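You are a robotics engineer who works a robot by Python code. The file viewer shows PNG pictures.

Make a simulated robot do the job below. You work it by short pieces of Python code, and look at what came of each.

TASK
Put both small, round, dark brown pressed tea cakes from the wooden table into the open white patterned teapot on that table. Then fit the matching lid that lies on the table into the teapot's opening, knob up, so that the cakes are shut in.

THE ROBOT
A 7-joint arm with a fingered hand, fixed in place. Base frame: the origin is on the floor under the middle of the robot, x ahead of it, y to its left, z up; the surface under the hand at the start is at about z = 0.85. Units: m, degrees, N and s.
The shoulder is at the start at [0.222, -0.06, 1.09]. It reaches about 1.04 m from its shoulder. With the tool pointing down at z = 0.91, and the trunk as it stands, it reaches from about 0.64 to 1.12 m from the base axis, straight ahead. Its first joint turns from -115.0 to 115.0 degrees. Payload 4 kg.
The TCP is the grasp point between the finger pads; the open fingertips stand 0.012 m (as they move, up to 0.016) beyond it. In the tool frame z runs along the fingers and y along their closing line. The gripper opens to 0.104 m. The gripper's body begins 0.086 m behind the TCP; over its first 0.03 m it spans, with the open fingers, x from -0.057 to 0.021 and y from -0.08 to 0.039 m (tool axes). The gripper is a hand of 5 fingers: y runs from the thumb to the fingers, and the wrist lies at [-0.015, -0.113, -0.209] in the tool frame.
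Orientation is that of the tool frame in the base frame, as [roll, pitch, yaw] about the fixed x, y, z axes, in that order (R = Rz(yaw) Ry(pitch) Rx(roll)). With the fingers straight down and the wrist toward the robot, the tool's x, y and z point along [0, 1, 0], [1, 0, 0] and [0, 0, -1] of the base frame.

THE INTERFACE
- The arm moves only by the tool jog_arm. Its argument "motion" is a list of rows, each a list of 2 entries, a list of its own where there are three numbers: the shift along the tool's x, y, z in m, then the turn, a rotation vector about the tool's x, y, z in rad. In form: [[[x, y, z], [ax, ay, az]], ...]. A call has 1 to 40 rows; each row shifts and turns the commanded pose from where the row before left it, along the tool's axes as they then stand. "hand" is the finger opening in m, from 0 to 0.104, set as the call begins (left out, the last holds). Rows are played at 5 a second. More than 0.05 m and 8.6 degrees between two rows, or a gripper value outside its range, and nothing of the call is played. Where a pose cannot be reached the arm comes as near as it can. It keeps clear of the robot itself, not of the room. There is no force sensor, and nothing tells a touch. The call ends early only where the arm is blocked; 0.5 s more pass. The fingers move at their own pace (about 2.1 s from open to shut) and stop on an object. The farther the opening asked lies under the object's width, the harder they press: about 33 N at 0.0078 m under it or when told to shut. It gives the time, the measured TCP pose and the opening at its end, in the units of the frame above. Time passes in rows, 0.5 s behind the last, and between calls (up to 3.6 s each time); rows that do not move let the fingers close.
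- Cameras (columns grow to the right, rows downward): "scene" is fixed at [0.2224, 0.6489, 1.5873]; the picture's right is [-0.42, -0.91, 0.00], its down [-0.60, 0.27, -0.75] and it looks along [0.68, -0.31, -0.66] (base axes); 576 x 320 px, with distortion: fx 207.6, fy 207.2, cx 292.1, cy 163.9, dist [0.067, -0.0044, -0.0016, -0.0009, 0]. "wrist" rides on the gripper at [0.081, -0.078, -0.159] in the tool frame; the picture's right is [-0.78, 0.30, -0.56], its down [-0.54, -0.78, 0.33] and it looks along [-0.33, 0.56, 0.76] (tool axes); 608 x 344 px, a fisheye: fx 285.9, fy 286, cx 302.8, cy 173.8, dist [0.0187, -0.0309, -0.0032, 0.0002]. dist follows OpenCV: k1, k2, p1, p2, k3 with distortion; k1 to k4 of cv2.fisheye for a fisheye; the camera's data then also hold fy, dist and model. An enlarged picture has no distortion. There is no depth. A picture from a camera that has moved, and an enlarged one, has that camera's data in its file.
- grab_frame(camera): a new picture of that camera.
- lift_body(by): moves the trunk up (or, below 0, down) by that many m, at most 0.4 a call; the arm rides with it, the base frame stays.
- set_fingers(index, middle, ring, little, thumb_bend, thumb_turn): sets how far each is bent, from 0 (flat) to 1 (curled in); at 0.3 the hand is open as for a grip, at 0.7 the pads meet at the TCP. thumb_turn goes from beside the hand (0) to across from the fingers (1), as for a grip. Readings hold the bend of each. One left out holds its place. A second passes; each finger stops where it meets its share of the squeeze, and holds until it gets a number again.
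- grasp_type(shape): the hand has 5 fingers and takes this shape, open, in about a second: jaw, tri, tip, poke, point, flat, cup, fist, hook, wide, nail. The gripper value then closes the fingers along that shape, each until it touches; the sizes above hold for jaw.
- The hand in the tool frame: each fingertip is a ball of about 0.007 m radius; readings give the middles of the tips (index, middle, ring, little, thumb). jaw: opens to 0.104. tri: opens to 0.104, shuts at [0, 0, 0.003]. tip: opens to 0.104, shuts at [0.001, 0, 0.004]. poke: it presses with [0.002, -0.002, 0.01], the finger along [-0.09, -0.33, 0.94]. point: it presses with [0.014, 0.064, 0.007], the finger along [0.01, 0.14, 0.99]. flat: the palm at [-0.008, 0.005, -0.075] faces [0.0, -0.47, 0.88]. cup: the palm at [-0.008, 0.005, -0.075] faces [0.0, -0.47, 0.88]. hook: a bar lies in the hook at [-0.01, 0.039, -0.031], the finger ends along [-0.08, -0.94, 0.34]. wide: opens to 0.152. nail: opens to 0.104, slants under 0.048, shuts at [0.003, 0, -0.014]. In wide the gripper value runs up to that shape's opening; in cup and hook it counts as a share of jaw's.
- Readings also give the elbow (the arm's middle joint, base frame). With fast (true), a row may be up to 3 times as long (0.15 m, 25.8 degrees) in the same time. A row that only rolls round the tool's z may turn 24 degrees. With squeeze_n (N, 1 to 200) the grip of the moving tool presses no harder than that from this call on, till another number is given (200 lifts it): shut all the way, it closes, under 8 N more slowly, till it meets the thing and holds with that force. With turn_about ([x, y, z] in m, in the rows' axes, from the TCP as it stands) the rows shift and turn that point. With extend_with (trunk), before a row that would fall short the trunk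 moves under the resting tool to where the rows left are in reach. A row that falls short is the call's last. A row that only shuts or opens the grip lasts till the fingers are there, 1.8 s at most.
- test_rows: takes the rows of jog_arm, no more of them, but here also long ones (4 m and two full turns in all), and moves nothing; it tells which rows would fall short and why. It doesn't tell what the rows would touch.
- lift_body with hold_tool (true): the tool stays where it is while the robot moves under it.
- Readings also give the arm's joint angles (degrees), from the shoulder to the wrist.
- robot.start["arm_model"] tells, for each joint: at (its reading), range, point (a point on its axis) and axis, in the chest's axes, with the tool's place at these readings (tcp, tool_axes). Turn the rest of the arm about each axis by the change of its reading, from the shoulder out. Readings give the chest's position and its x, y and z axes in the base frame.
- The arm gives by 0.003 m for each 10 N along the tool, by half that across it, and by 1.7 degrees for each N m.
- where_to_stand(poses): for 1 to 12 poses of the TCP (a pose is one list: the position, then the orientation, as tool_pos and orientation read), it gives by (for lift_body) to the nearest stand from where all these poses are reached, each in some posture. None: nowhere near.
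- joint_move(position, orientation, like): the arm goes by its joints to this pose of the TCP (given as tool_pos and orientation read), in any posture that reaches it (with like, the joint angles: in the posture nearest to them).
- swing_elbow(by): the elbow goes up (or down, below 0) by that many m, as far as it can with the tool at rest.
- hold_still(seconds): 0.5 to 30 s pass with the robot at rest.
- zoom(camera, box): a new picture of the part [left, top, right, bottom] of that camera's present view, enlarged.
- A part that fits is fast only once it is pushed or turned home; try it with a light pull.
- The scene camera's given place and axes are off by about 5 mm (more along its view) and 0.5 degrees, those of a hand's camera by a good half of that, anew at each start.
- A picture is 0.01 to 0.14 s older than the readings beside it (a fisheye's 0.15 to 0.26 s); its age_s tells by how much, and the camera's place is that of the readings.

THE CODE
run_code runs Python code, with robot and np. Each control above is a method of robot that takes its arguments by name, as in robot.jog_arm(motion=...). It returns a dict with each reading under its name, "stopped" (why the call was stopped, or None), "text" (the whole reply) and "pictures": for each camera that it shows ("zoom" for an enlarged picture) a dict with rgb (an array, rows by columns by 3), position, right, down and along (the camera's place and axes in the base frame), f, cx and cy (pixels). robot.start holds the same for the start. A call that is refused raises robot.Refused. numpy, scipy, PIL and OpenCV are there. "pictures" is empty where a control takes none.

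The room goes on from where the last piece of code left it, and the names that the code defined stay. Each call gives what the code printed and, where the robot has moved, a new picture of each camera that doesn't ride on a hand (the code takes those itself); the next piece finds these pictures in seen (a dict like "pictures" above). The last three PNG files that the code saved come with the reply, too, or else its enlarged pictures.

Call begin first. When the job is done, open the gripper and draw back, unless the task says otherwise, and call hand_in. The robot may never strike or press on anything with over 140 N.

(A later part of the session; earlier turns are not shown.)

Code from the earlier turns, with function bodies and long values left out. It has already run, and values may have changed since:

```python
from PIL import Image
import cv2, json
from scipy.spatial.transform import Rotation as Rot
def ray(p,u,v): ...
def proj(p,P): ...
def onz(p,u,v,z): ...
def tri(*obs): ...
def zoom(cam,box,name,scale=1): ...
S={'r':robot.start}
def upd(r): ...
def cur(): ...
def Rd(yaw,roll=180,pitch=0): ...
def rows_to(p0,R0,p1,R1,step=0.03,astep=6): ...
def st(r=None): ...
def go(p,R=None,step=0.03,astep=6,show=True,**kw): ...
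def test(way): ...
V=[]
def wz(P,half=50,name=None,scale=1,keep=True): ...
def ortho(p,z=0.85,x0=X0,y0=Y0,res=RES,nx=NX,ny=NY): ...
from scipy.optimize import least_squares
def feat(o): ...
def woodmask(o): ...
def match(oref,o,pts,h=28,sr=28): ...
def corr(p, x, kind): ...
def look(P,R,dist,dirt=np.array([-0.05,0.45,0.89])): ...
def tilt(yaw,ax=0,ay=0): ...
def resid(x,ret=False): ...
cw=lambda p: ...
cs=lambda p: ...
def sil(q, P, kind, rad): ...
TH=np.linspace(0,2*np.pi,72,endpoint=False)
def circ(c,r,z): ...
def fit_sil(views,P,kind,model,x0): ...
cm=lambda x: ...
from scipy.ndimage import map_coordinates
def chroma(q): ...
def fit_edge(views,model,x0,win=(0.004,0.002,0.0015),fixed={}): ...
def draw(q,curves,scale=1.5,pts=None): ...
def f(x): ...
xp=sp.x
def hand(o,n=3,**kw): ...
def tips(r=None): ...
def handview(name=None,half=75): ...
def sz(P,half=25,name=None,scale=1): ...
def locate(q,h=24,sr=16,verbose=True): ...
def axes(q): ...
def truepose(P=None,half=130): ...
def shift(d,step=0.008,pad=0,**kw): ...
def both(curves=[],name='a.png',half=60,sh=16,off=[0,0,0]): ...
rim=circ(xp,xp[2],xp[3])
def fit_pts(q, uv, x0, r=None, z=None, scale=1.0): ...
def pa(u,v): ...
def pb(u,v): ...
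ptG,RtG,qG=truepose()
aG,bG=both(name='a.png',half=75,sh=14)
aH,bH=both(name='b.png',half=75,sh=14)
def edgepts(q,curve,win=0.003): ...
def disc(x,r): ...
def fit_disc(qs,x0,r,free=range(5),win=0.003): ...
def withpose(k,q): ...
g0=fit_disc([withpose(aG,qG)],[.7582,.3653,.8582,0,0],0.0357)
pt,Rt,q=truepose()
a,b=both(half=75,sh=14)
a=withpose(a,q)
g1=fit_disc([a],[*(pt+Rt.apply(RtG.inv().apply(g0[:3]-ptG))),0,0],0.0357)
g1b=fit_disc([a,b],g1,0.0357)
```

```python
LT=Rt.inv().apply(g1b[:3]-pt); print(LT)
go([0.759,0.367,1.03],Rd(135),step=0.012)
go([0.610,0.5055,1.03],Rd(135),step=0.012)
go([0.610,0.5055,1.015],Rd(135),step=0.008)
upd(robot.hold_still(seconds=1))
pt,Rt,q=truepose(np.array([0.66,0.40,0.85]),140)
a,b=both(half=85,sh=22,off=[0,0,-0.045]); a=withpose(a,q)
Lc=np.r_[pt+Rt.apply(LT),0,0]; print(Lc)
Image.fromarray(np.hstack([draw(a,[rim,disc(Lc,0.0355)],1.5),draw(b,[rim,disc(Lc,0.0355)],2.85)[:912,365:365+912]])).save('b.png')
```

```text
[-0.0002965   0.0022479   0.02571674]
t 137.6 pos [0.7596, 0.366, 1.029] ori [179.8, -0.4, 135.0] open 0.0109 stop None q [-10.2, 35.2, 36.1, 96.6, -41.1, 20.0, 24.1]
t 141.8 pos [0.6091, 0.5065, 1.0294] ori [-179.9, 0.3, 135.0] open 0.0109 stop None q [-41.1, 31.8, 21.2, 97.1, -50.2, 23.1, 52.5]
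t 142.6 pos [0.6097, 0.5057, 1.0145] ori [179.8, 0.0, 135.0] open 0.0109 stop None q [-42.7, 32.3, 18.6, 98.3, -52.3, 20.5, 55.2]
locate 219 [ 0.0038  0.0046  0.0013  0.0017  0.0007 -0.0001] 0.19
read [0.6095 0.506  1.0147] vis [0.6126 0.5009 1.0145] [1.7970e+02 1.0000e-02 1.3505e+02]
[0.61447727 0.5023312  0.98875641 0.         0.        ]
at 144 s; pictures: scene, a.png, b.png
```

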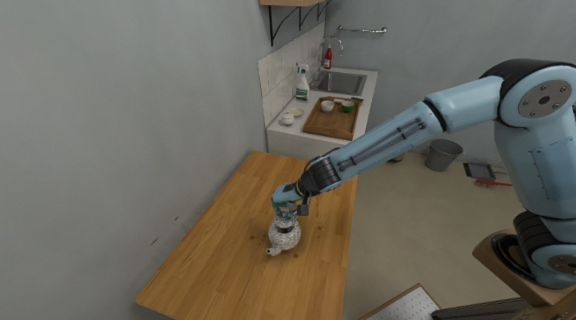

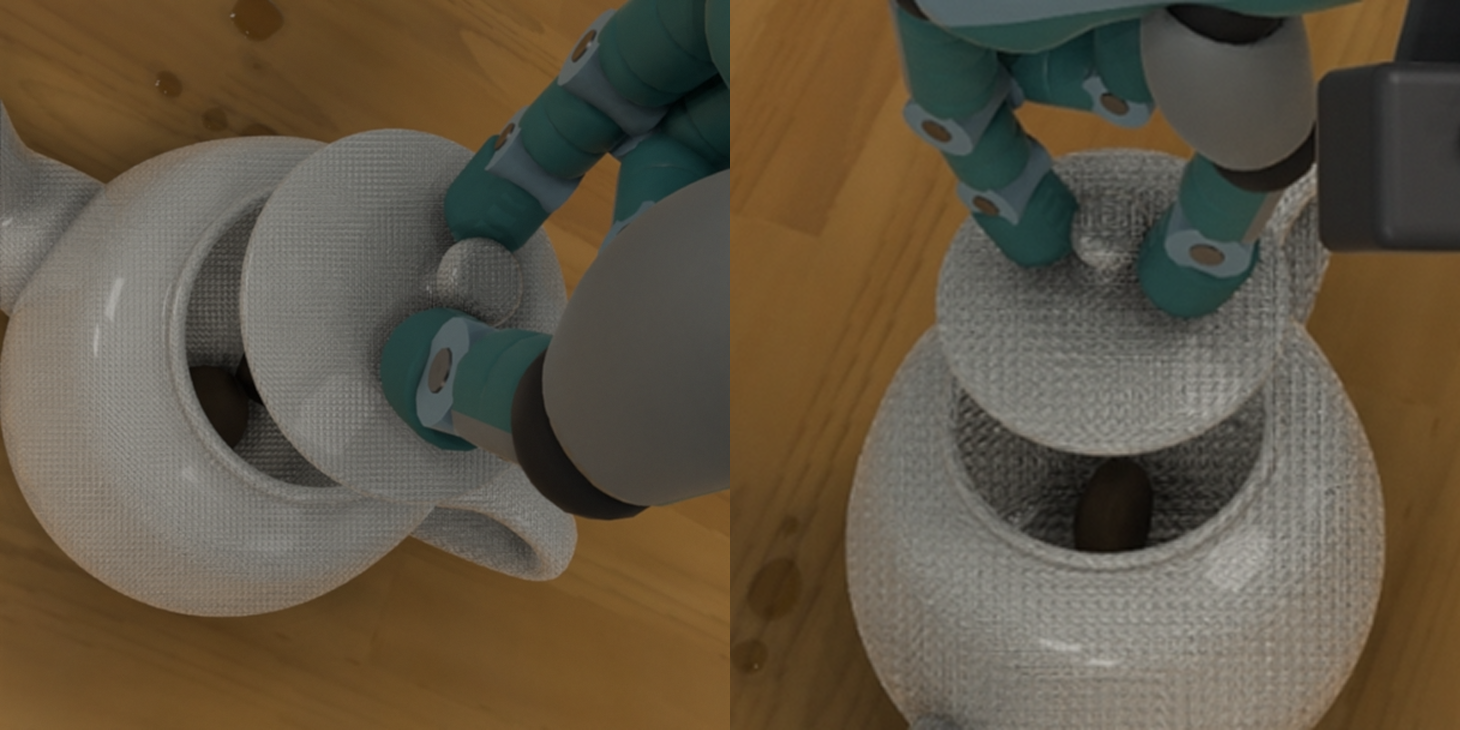

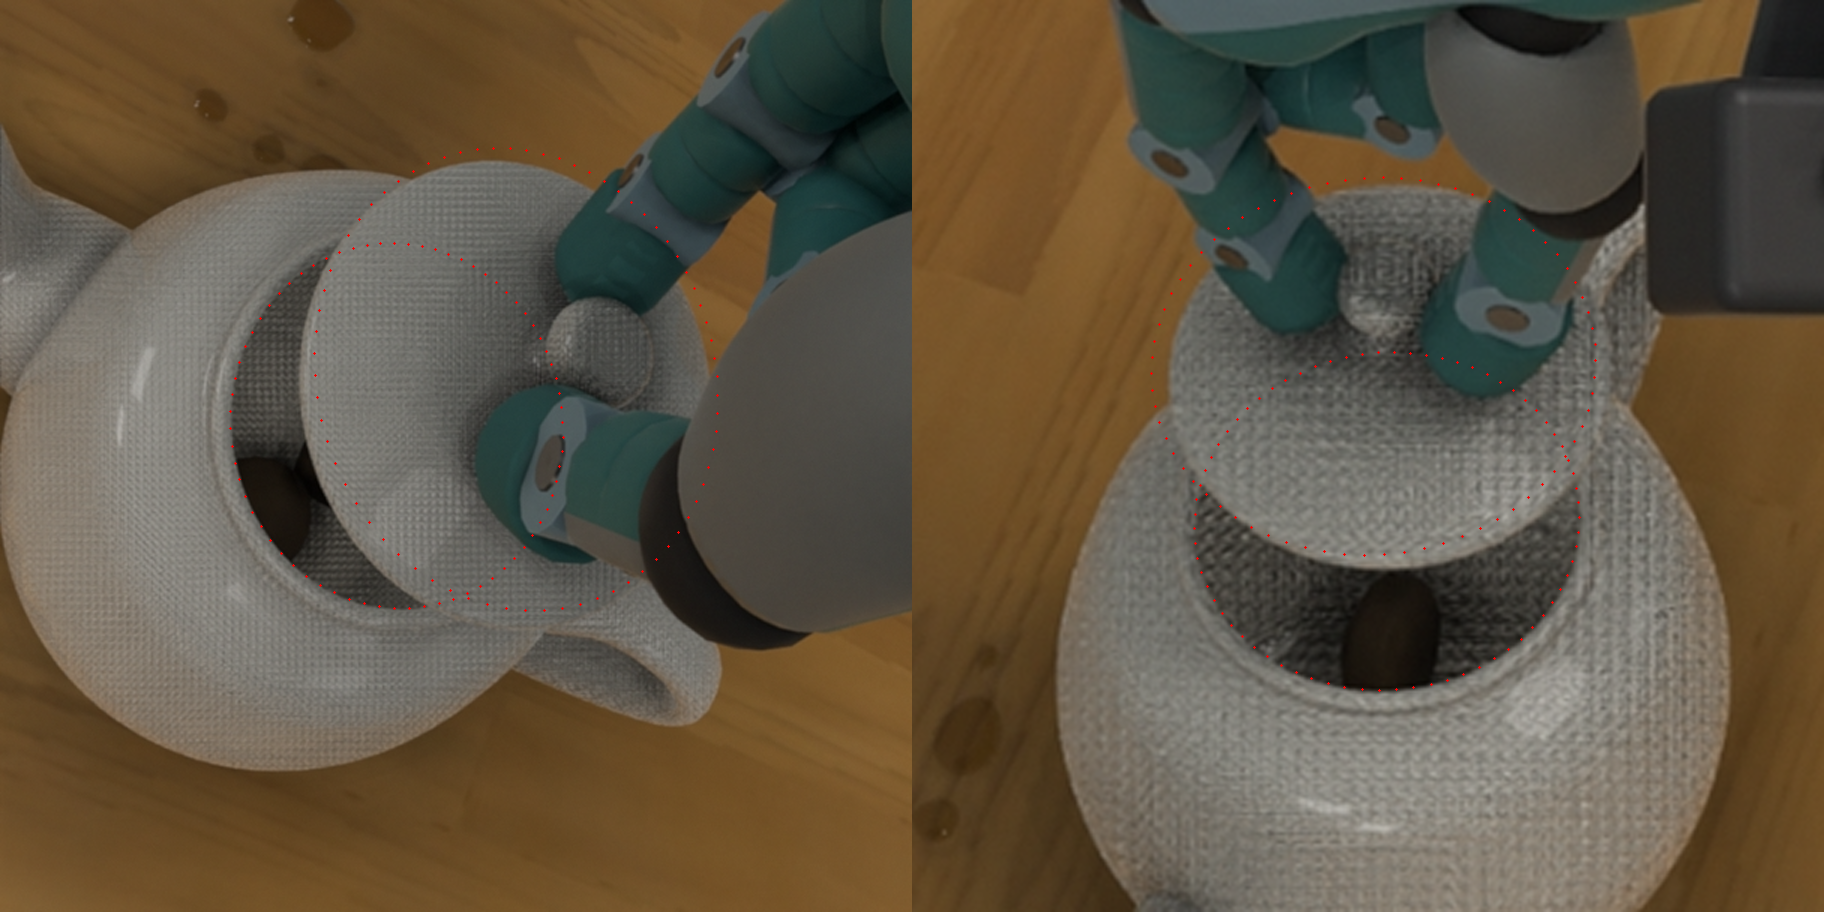

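```python
print(S['r']['fingertips'])
def fit_man(sets,x0,r,free=range(5)):
    x0=np.array(x0,float); free=list(free)
    def f(y):
        x=x0.copy(); x[free]=y; n=Rot.from_rotvec([x[3],x[4],0]).apply([0,0,1]); o=[]
        for q,e in sets:
            for u,v in e:
                c,d=ray(q,u,v); P=c+d*((x[:3]-c)@n)/(d@n); o.append((np.linalg.norm(P-x[:3])-r)*1000)
        return np.array(o)
    sl=least_squares(f,x0[free],loss='soft_l1',f_scale=.2,x_scale=np.array([.001,.001,.001,.02,.02])[free]); x0[free]=sl.x
    print(x0[:3].round(4),np.degrees(x0[3:]).round(1),sl.fun.round(1)); return x0
ea=(np.array([(490,161),(301,385),(520,628),(400,183),(345,240),(327,490),(400,585),(706,372),(600,610),(575,178)])+.5)/1.5-.5
eb=(np.array([(1169,380),(1385,569),(1390,185),(1245,522),(1530,520),(1200,280)])-[912-365,0]+.5)/2.85-.5
g2=fit_man([(a,ea),(b,eb)],Lc,0.0356)
g2l=fit_man([(a,ea),(b,eb)],Lc,0.0356,free=[0,1,2])
print(Rt.inv().apply(g2[:3]-pt).round(4))
Image.fromarray(np.hstack([draw(a,[disc(g2,0.0356)],1.5),draw(b,[disc(g2,0.0356)],2.85)[:912,365:365+912]])).save('b.png')
```

```text
[[0.0015, 0.013, 0.0044], [-0.0086, -0.0027, -0.0556], [-0.0248, -0.0061, -0.0624], [-0.0361, -0.0071, -0.068], [0.0014, -0.0134, 0.0029]]
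[0.6124 0.5006 0.9879] [ 0.7 -0.3] [-0.1  0.  -0.2  0.4 -0.2 -0.3 -0.2 -0.1  0.   0.5 -0.5  0.7  0.1 -0.1
  0.1 -0.3]
[0.6122 0.5007 0.9882] [0. 0.] [-0.1 -0.  -0.2  0.3 -0.4 -0.2 -0.1 -0.1 -0.1  0.6 -0.5  0.7  0.1 -0.3
  0.3 -0.1]
[-0.     -0.0005  0.0265]
at 144 s; pictures: b.png
```

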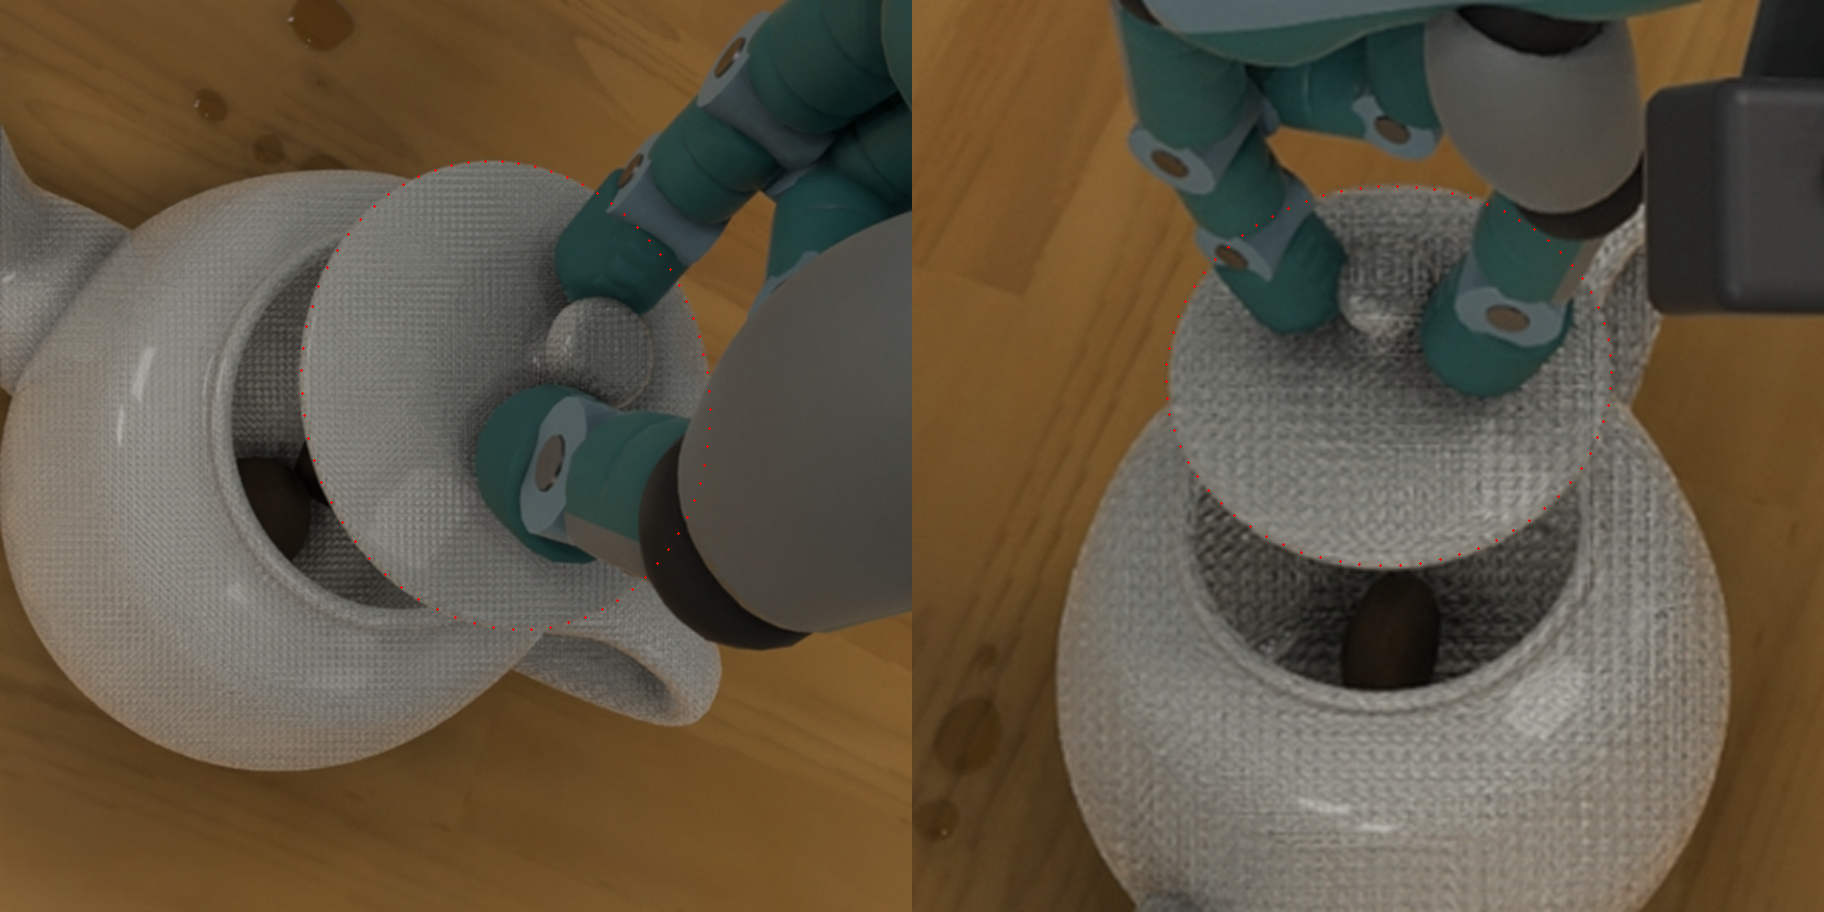

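```python
LT=Rt.inv().apply(g2[:3]-pt)
def lidview(name='b.png',extra=[]):
    global pt,Rt,q,a,b,Lc
    pt,Rt,q=truepose(np.array([0.66,0.40,0.85]),140)
    P=np.array([xp[0],xp[1],0.955]); a=withpose(wz(P,70,keep=False),q); b=sz(P,17)
    Lc=np.r_[pt+Rt.apply(LT),0,0]; print('lid',Lc[:3].round(4),'off',(Lc[:2]-xp[:2]).round(4))
    cs_=[rim[::2],disc(Lc,0.0356)[::2]]+extra
    Image.fromarray(np.hstack([draw(a,cs_,1.5),draw(b,cs_,2.85)[:912,365:365+912]])).save(name)
shift([0.0008,0.0012,-0.027],0.004,pad=3)
lidview()
```

```text
t 145.6 pos [0.6103, 0.5076, 0.9895] ori [179.8, 0.0, 135.0] open 0.0122 stop None q [-45.8, 34.2, 14.4, 99.0, -55.2, 17.2, 59.2]
locate 144 [ 0.0025  0.0046 -0.0014  0.0016  0.0018  0.0007] 0.15
read [0.6103 0.5076 0.9895] vis [0.6108 0.5024 0.9907] [1.7966e+02 3.0000e-02 1.3499e+02]
lid [0.6106 0.5022 0.9641] off [-0.0026  0.0003]
at 146 s; pictures: scene, b.png
```

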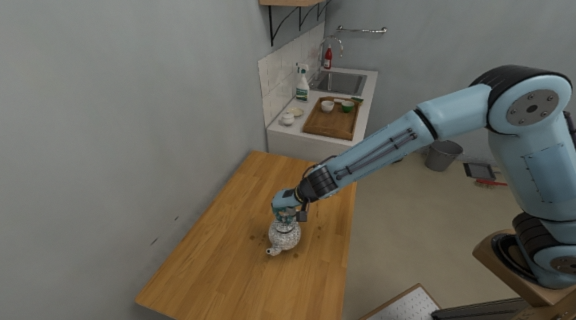

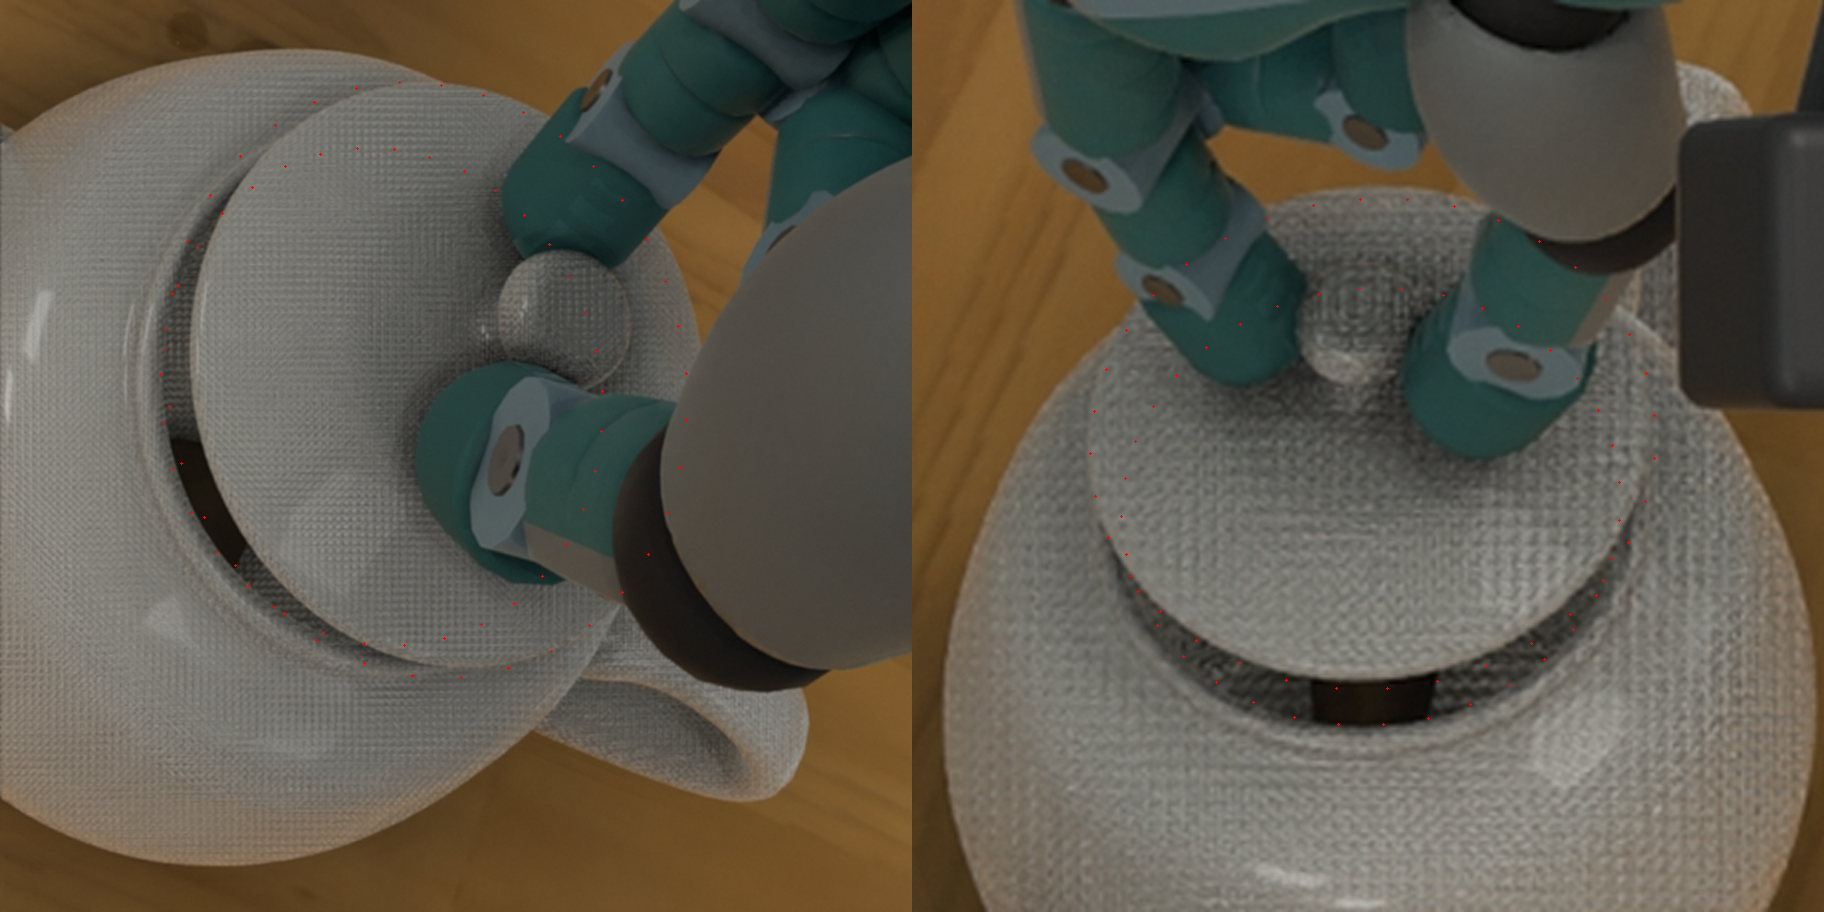

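```python
ea=(np.array([(430,83),(191,350),(460,666),(300,126),(230,203),(212,470),(280,590),(699,330),(580,640),(530,108)])+.5)/1.5-.5
eb=(np.array([(1088,440),(1370,681),(1385,187),(1150,583),(1590,583),(1250,655),(1500,655)])-[912-365,0]+.5)/2.85-.5
g3=fit_man([(a,ea),(b,eb)],Lc,0.0356)
ra=(np.array([(161,380),(175,285),(205,225),(173,470),(240,577),(310,633),(390,660)])+.5)/1.5-.5
rb=(np.array([(1370,728),(1250,703),(1500,697),(1150,623),(1590,620),(1110,550),(1630,530)])-[912-365,0]+.5)/2.85-.5
m3=fit_man([(a,ra),(b,rb)],[xp[0],xp[1],xp[3],0,0],0.032,free=[0,1,2])
print('off',(g3-m3)[:3].round(4))
LC=axes(a).T@(g3[:3]-a['position']); print(LC)
cs_=[disc(m3,0.032),disc(g3,0.0356)]
Image.fromarray(np.hstack([draw(a,cs_,1.5),draw(b,cs_,2.85)[:912,365:365+912]])).save('b.png')
for k in V[:3]+[a]: p_,R_=k['tool']; print(R_.inv().apply(k['full']['position']-p_).round(4))
```

```text
[0.6143 0.5013 0.9616] [ 1.9 -3.1] [ 0.3 -0.6 -0.6  0.2  0.1 -1.  -0.5  0.2  0.5 -0.3 -0.2  0.4 -1.1 -0.3
  0.1 -0.   0.7]
[0.6125 0.5018 0.9459] [0. 0.] [-0.7 -0.   0.5 -0.5 -0.8  0.1  1.4 -0.1  0.   0.2  0.7  0.5  2.2  1.1]
off [ 0.0018 -0.0004  0.0158]
[-0.01810616  0.04227177  0.20528221]
[ 0.0801 -0.0797 -0.1583]
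[ 0.0806 -0.0784 -0.1598]
[ 0.0815 -0.0785 -0.1584]
[ 0.0793 -0.0774 -0.1573]
at 146 s; pictures: b.png
```

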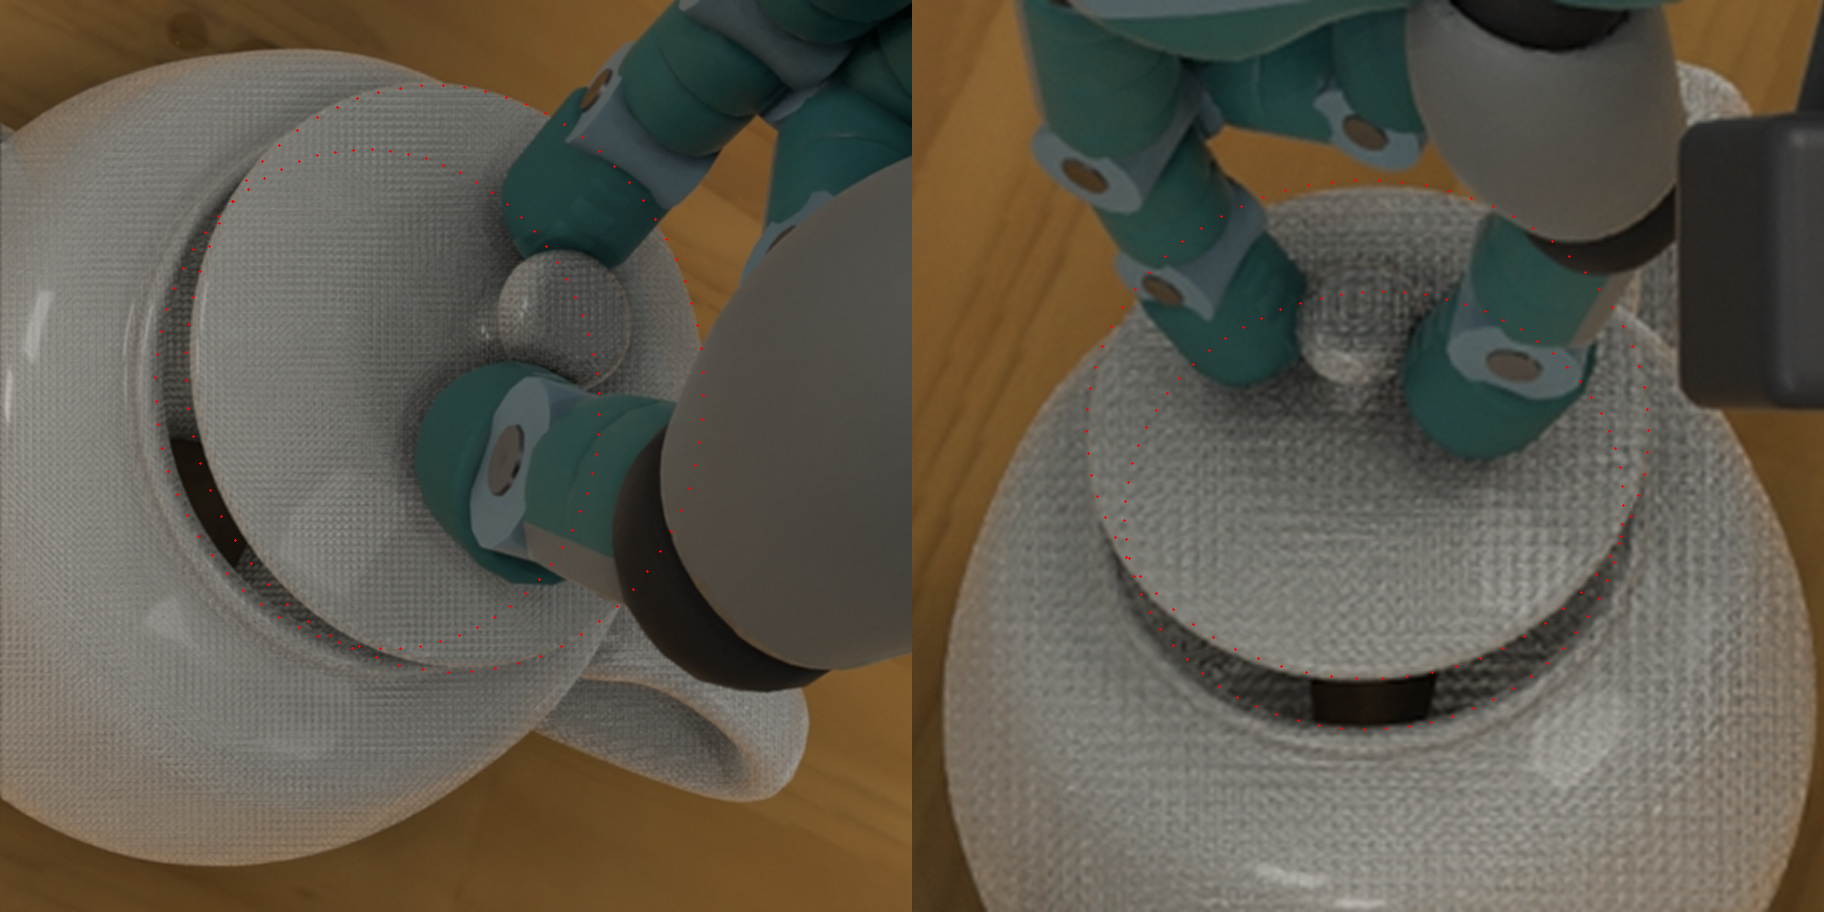

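```python
gH=fit_disc([aH],[.761,.369,.868,0,0],0.0355,win=0.005)
gH=fit_disc([aH],gH,0.0355)
LC=axes(aH).T@(gH[:3]-aH['position']); NC=axes(aH).T@Rot.from_rotvec([gH[3],gH[4],0]).apply([0,0,1]); print(LC)
def lid_from(a):
    n=axes(a)@NC; return np.r_[a['position']+axes(a)@LC,-n[1],n[0]]
def lumedge(q,curve,sign,win,sel,minc=12):
    uv=proj(q,curve); f=cv2.GaussianBlur(q['rgb'].astype('f4').mean(2),(0,0),1.0)
    mpp=np.linalg.norm(curve.mean(0)-q['position'])/q['f']; n=win/mpp; t=np.arange(-n,n,.25); out=[]
    for i in sel:
        tg=uv[(i+1)%len(uv)]-uv[i-1]; tg/=np.linalg.norm(tg); d=np.array([tg[1],-tg[0]])
        if d@(uv[i]-uv.mean(0))<0: d=-d
        pr=np.mean([map_coordinates(f,(uv[i]+s_*tg+t[:,None]*d).T[::-1],order=1) for s_ in np.arange(-4,4.1,1)],0)
        k=np.argmax(sign*np.gradient(pr))
        if np.ptp(pr)>minc: out.append(uv[i]+t[k]*d)
    return np.array(out)
def near(q,c,span):
    d=q['position']-c[:3]; an=np.arctan2(d[1],d[0]); return [i for i,t in enumerate(TH) if abs((t-an+np.pi)%(2*np.pi)-np.pi)<np.radians(span)]
def measure(a,b,span=55):
    L=lid_from(a); M=np.array([xp[0],xp[1],xp[3],0,0])
    print('lid by camera',L[:3].round(4),np.degrees(L[3:]).round(1))
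    out=[]
    for k in(a,b):
        l=fit_man([(k,lumedge(k,disc(L,0.0355),-1,0.0015,near(k,L,span)))],L,0.0355,free=[0,1])
        m=fit_man([(k,lumedge(k,disc(M,0.032),1,0.0012,near(k,M,span)))],M,0.032,free=[0,1])
        print('  offset',(l-m)[:3].round(4)); out.append((l,m))
    Image.fromarray(np.hstack([draw(a,[disc(out[0][0],.0355),disc(out[0][1],.032)],1.5),draw(b,[disc(out[1][0],.0355),disc(out[1][1],.032)],2.85)[:912,365:365+912]])).save('b.png')
    return out
o=measure(a,b)
```

```text
[52] [0.7592 0.3684 0.8669] [-1.2  0.6] 0.03
[52] [0.7592 0.3684 0.8669] [-1.2  0.6] 0.03
[-0.01863533  0.04074958  0.20302317]
lid by camera [0.6127 0.5026 0.9636] [-1.   0.1]
[0.6135 0.5018 0.9636] [-1.   0.1] [-0.  -0.  -0.  -0.  -0.  -0.  -0.  -0.   0.   0.   0.1  0.1  0.1  0.1
  0.   0.   0.   0.  -0.  -0.1 -0.  -0.1]
[0.613  0.503  0.9457] [0. 0.] [ 0.1  0.2  0.2  0.3  0.3  0.4  0.1 -0.7 -0.7 -0.8 -0.6 -0.5 -0.4 -0.3
 -0.2 -0.   0.1  0.1  0.3  1.2  0.5  1.7]
  offset [ 0.0005 -0.0011  0.0178]
[0.6124 0.5021 0.9636] [-1.   0.1] [-0.1 -0.1 -0.1 -0.1 -0.  -0.1 -0.   0.1  0.1  0.   0.1 -0.   0.1  0.1
  0.   0.1  0.  -0.  -0.1 -0.1 -0.1 -0.2]
[0.6126 0.5027 0.9457] [0. 0.] [ 0.2  0.2  0.2  0.2  0.2  0.2 -0.5 -0.6 -0.7 -0.6 -0.4 -0.4 -0.2  0.4
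 -0.2  0.8  0.9  0.   0.1  1.1]
  offset [-0.0002 -0.0007  0.0178]
at 146 s; pictures: b.png
```

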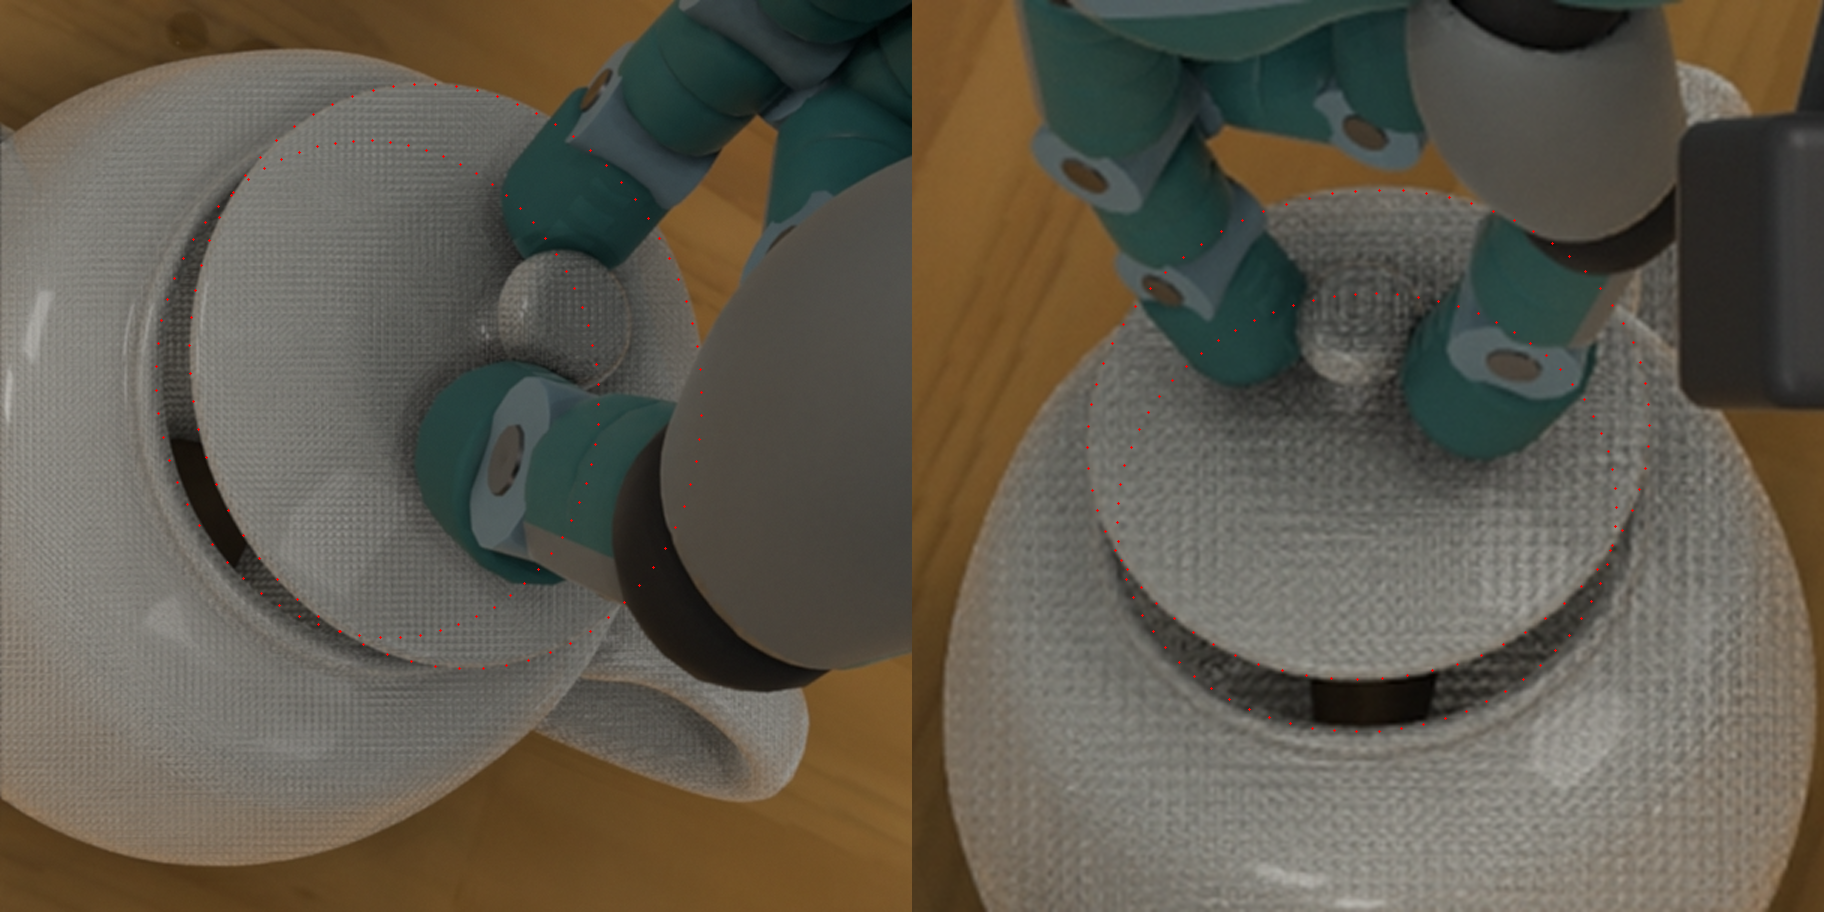

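```python
def lidview():
    global pt,Rt,q,a,b
    pt,Rt,q=truepose(np.array([0.66,0.40,0.85]),140)
    P=np.array([xp[0],xp[1],0.955]); a=withpose(wz(P,70,keep=False),q); b=sz(P,17)
    L=lid_from(a); print('lid',L[:3].round(4),np.degrees(L[3:]).round(1),'off',(L[:2]-xp[:2]).round(4),S['r']['fingertips'][0],S['r']['fingertips'][4])
    cs_=[disc(L,0.0355)[::3]]
    Image.fromarray(np.hstack([draw(a,cs_,1.5),draw(b,cs_,2.85)[:912,365:365+912]])).save('b.png')
shift([0,0.0002,-0.008],0.002,pad=3)
lidview()
```

```text
t 147.3 pos [0.6111, 0.5081, 0.9784] ori [179.6, 0.0, 134.9] open 0.0124 stop None q [-47.0, 34.8, 12.7, 99.1, -56.2, 16.1, 60.7]
locate 120 [ 0.0019  0.0044 -0.0002  0.0001  0.0015 -0.0005] 0.17
read [0.6111 0.5081 0.9784] vis [0.6119 0.5032 0.9783] [1.7956e+02 8.0000e-02 1.3489e+02]
lid [0.6128 0.5035 0.9542] [-1.1  0. ] off [-0.0004  0.0016] [0.0015, 0.013, 0.0044] [0.0, -0.0141, 0.002]
at 147 s; pictures: scene, b.png
```

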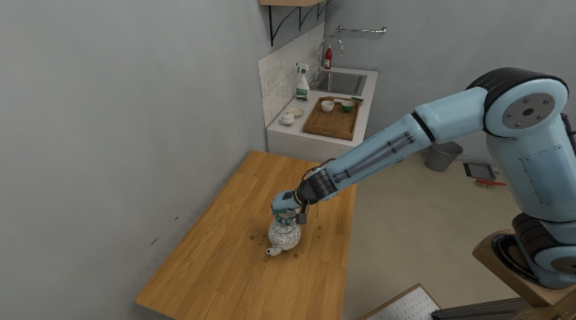

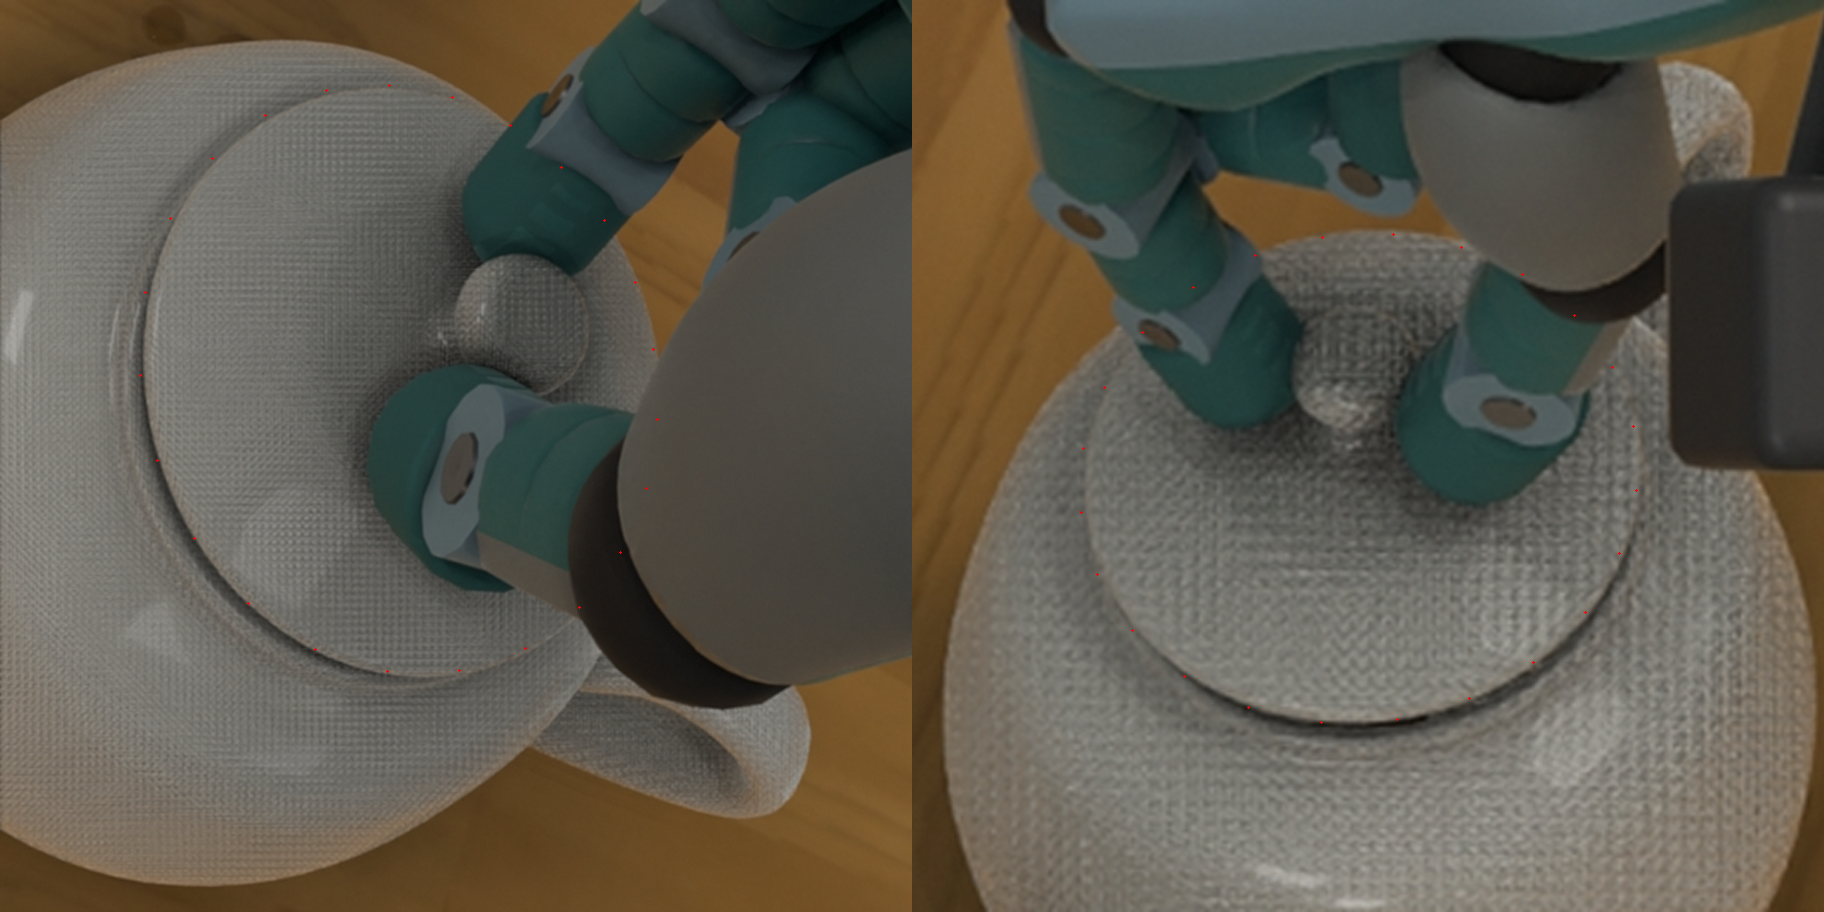

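```python
shift([0,-0.0005,-0.0035],0.0012,pad=3)
lidview()
```

```text
t 148.6 pos [0.6114, 0.5079, 0.9754] ori [179.7, 0.0, 135.1] open 0.0124 stop None q [-47.4, 35.1, 12.1, 99.3, -56.6, 15.6, 61.2]
locate 108 [ 0.0027  0.0051 -0.0001 -0.      0.0005  0.0016] 0.19
read [0.6114 0.5079 0.9754] vis [0.6125 0.5022 0.9753] [ 1.7965e+02 -3.0000e-02  1.3502e+02]
lid [0.6134 0.503  0.9508] [-1.   0.1] off [0.0002 0.0011] [0.0015, 0.013, 0.0044] [0.0, -0.0141, 0.002]
at 149 s; pictures: scene, b.png
```

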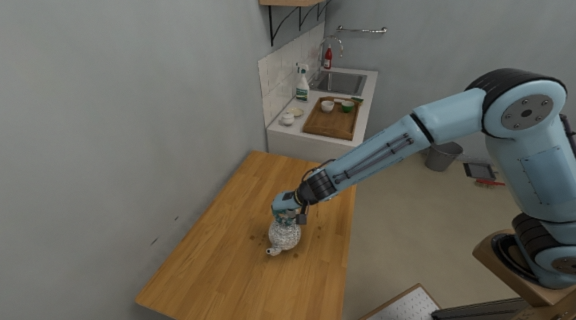

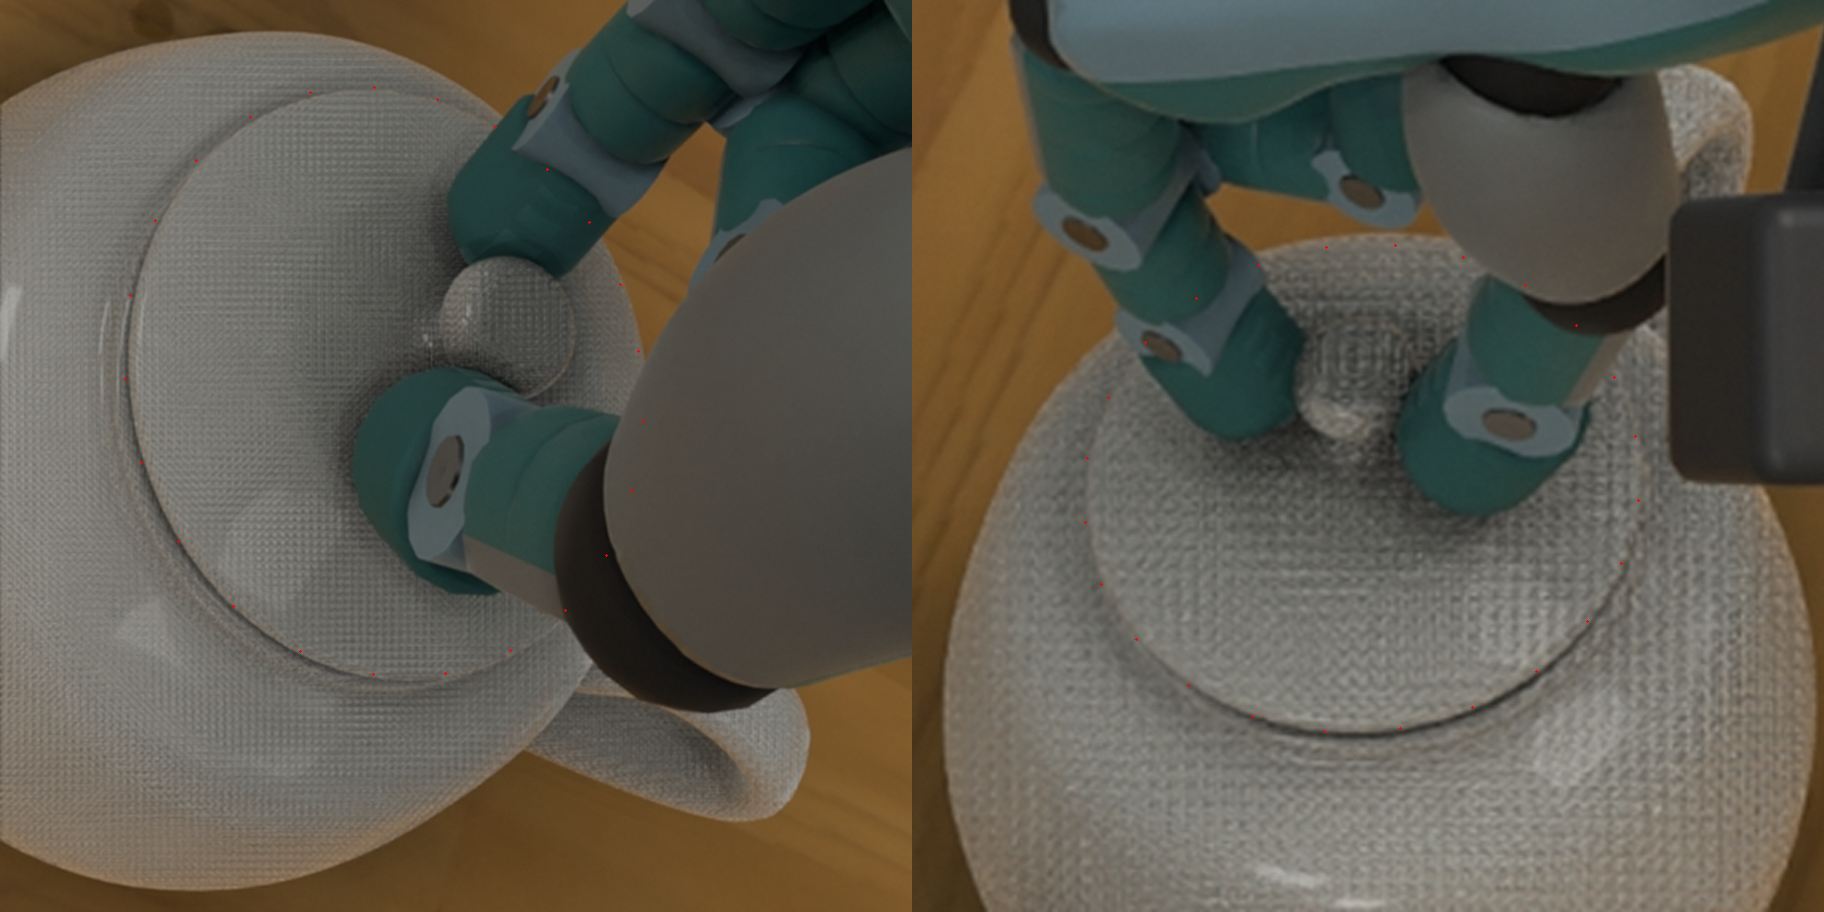

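```python
for i in range(2):
    shift([0,0,-0.0015],0.001,pad=3)
    lidview()
```

```text
t 149.7 pos [0.6128, 0.5087, 0.9748] ori [179.7, 0.0, 135.1] open 0.0124 stop None q [-47.7, 35.2, 11.7, 99.3, -56.8, 15.4, 61.5]
locate 109 [ 0.0025  0.0048  0.0003 -0.0004  0.0016 -0.0004] 0.21
read [0.6128 0.5087 0.9748] vis [0.6143 0.5033 0.9745] [1.7968e+02 9.0000e-02 1.3507e+02]
lid [0.613  0.5032 0.9494] [-1.  0.] off [-0.0002  0.0013] [0.0015, 0.013, 0.0044] [0.0, -0.0141, 0.002]
t 150.8 pos [0.6119, 0.5064, 0.9741] ori [179.7, 0.0, 135.1] open 0.0141 stop None q [-47.9, 35.1, 11.4, 99.6, -57.0, 15.1, 61.8]
locate 105 [ 0.0024  0.0049  0.0008  0.0016  0.003  -0.0006] 0.21
read [0.6119 0.5064 0.9741] vis [0.6139 0.5013 0.9735] [1.7955e+02 1.3000e-01 1.3512e+02]
lid [0.6131 0.5018 0.9481] [-1. -0.] off [-0.0001 -0.0001] [-0.0004, 0.0129, 0.0037] [0.0007, -0.0137, 0.0029]
at 151 s; pictures: scene, b.png
```

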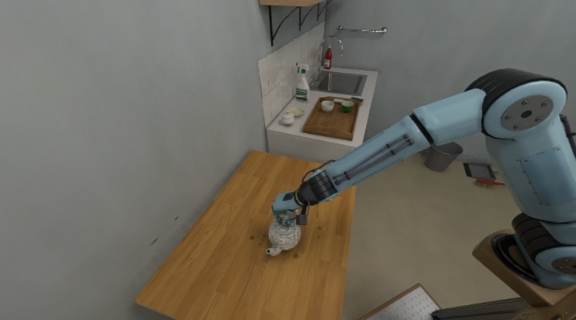

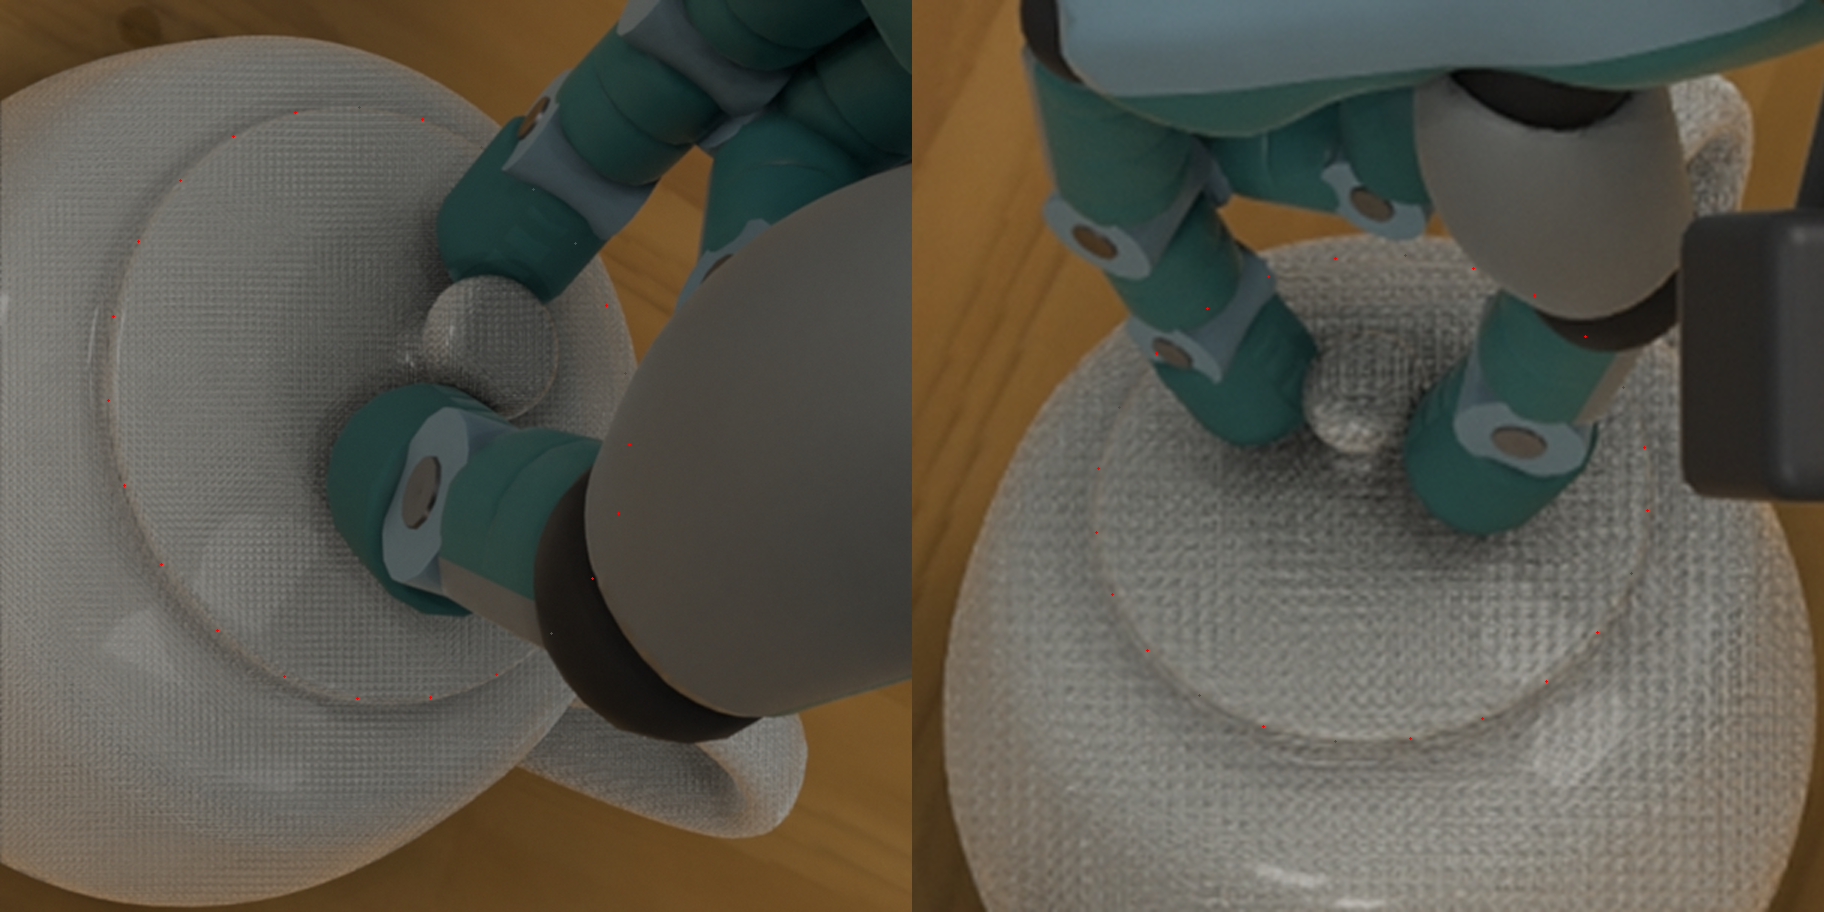

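```python
shift([0,0,-0.0015],0.001,pad=3)
lidview()
```

```text
t 151.9 pos [0.6112, 0.5069, 0.972] ori [179.7, 0.0, 135.0] open 0.0122 stop None q [-48.2, 35.2, 11.0, 99.7, -57.2, 14.9, 62.2]
locate 98 [ 0.0014  0.0053 -0.0001 -0.0011  0.0015 -0.0034] 0.21
read [0.6112 0.5069 0.972 ] vis [0.6115 0.5012 0.9712] [179.77   0.2  135.08]
lid [0.6127 0.5023 0.9465] [-1.2  0. ] off [-0.0006  0.0004] [0.0007, 0.0136, 0.0039] [0.0001, -0.014, 0.0029]
at 152 s; pictures: scene, b.png
```

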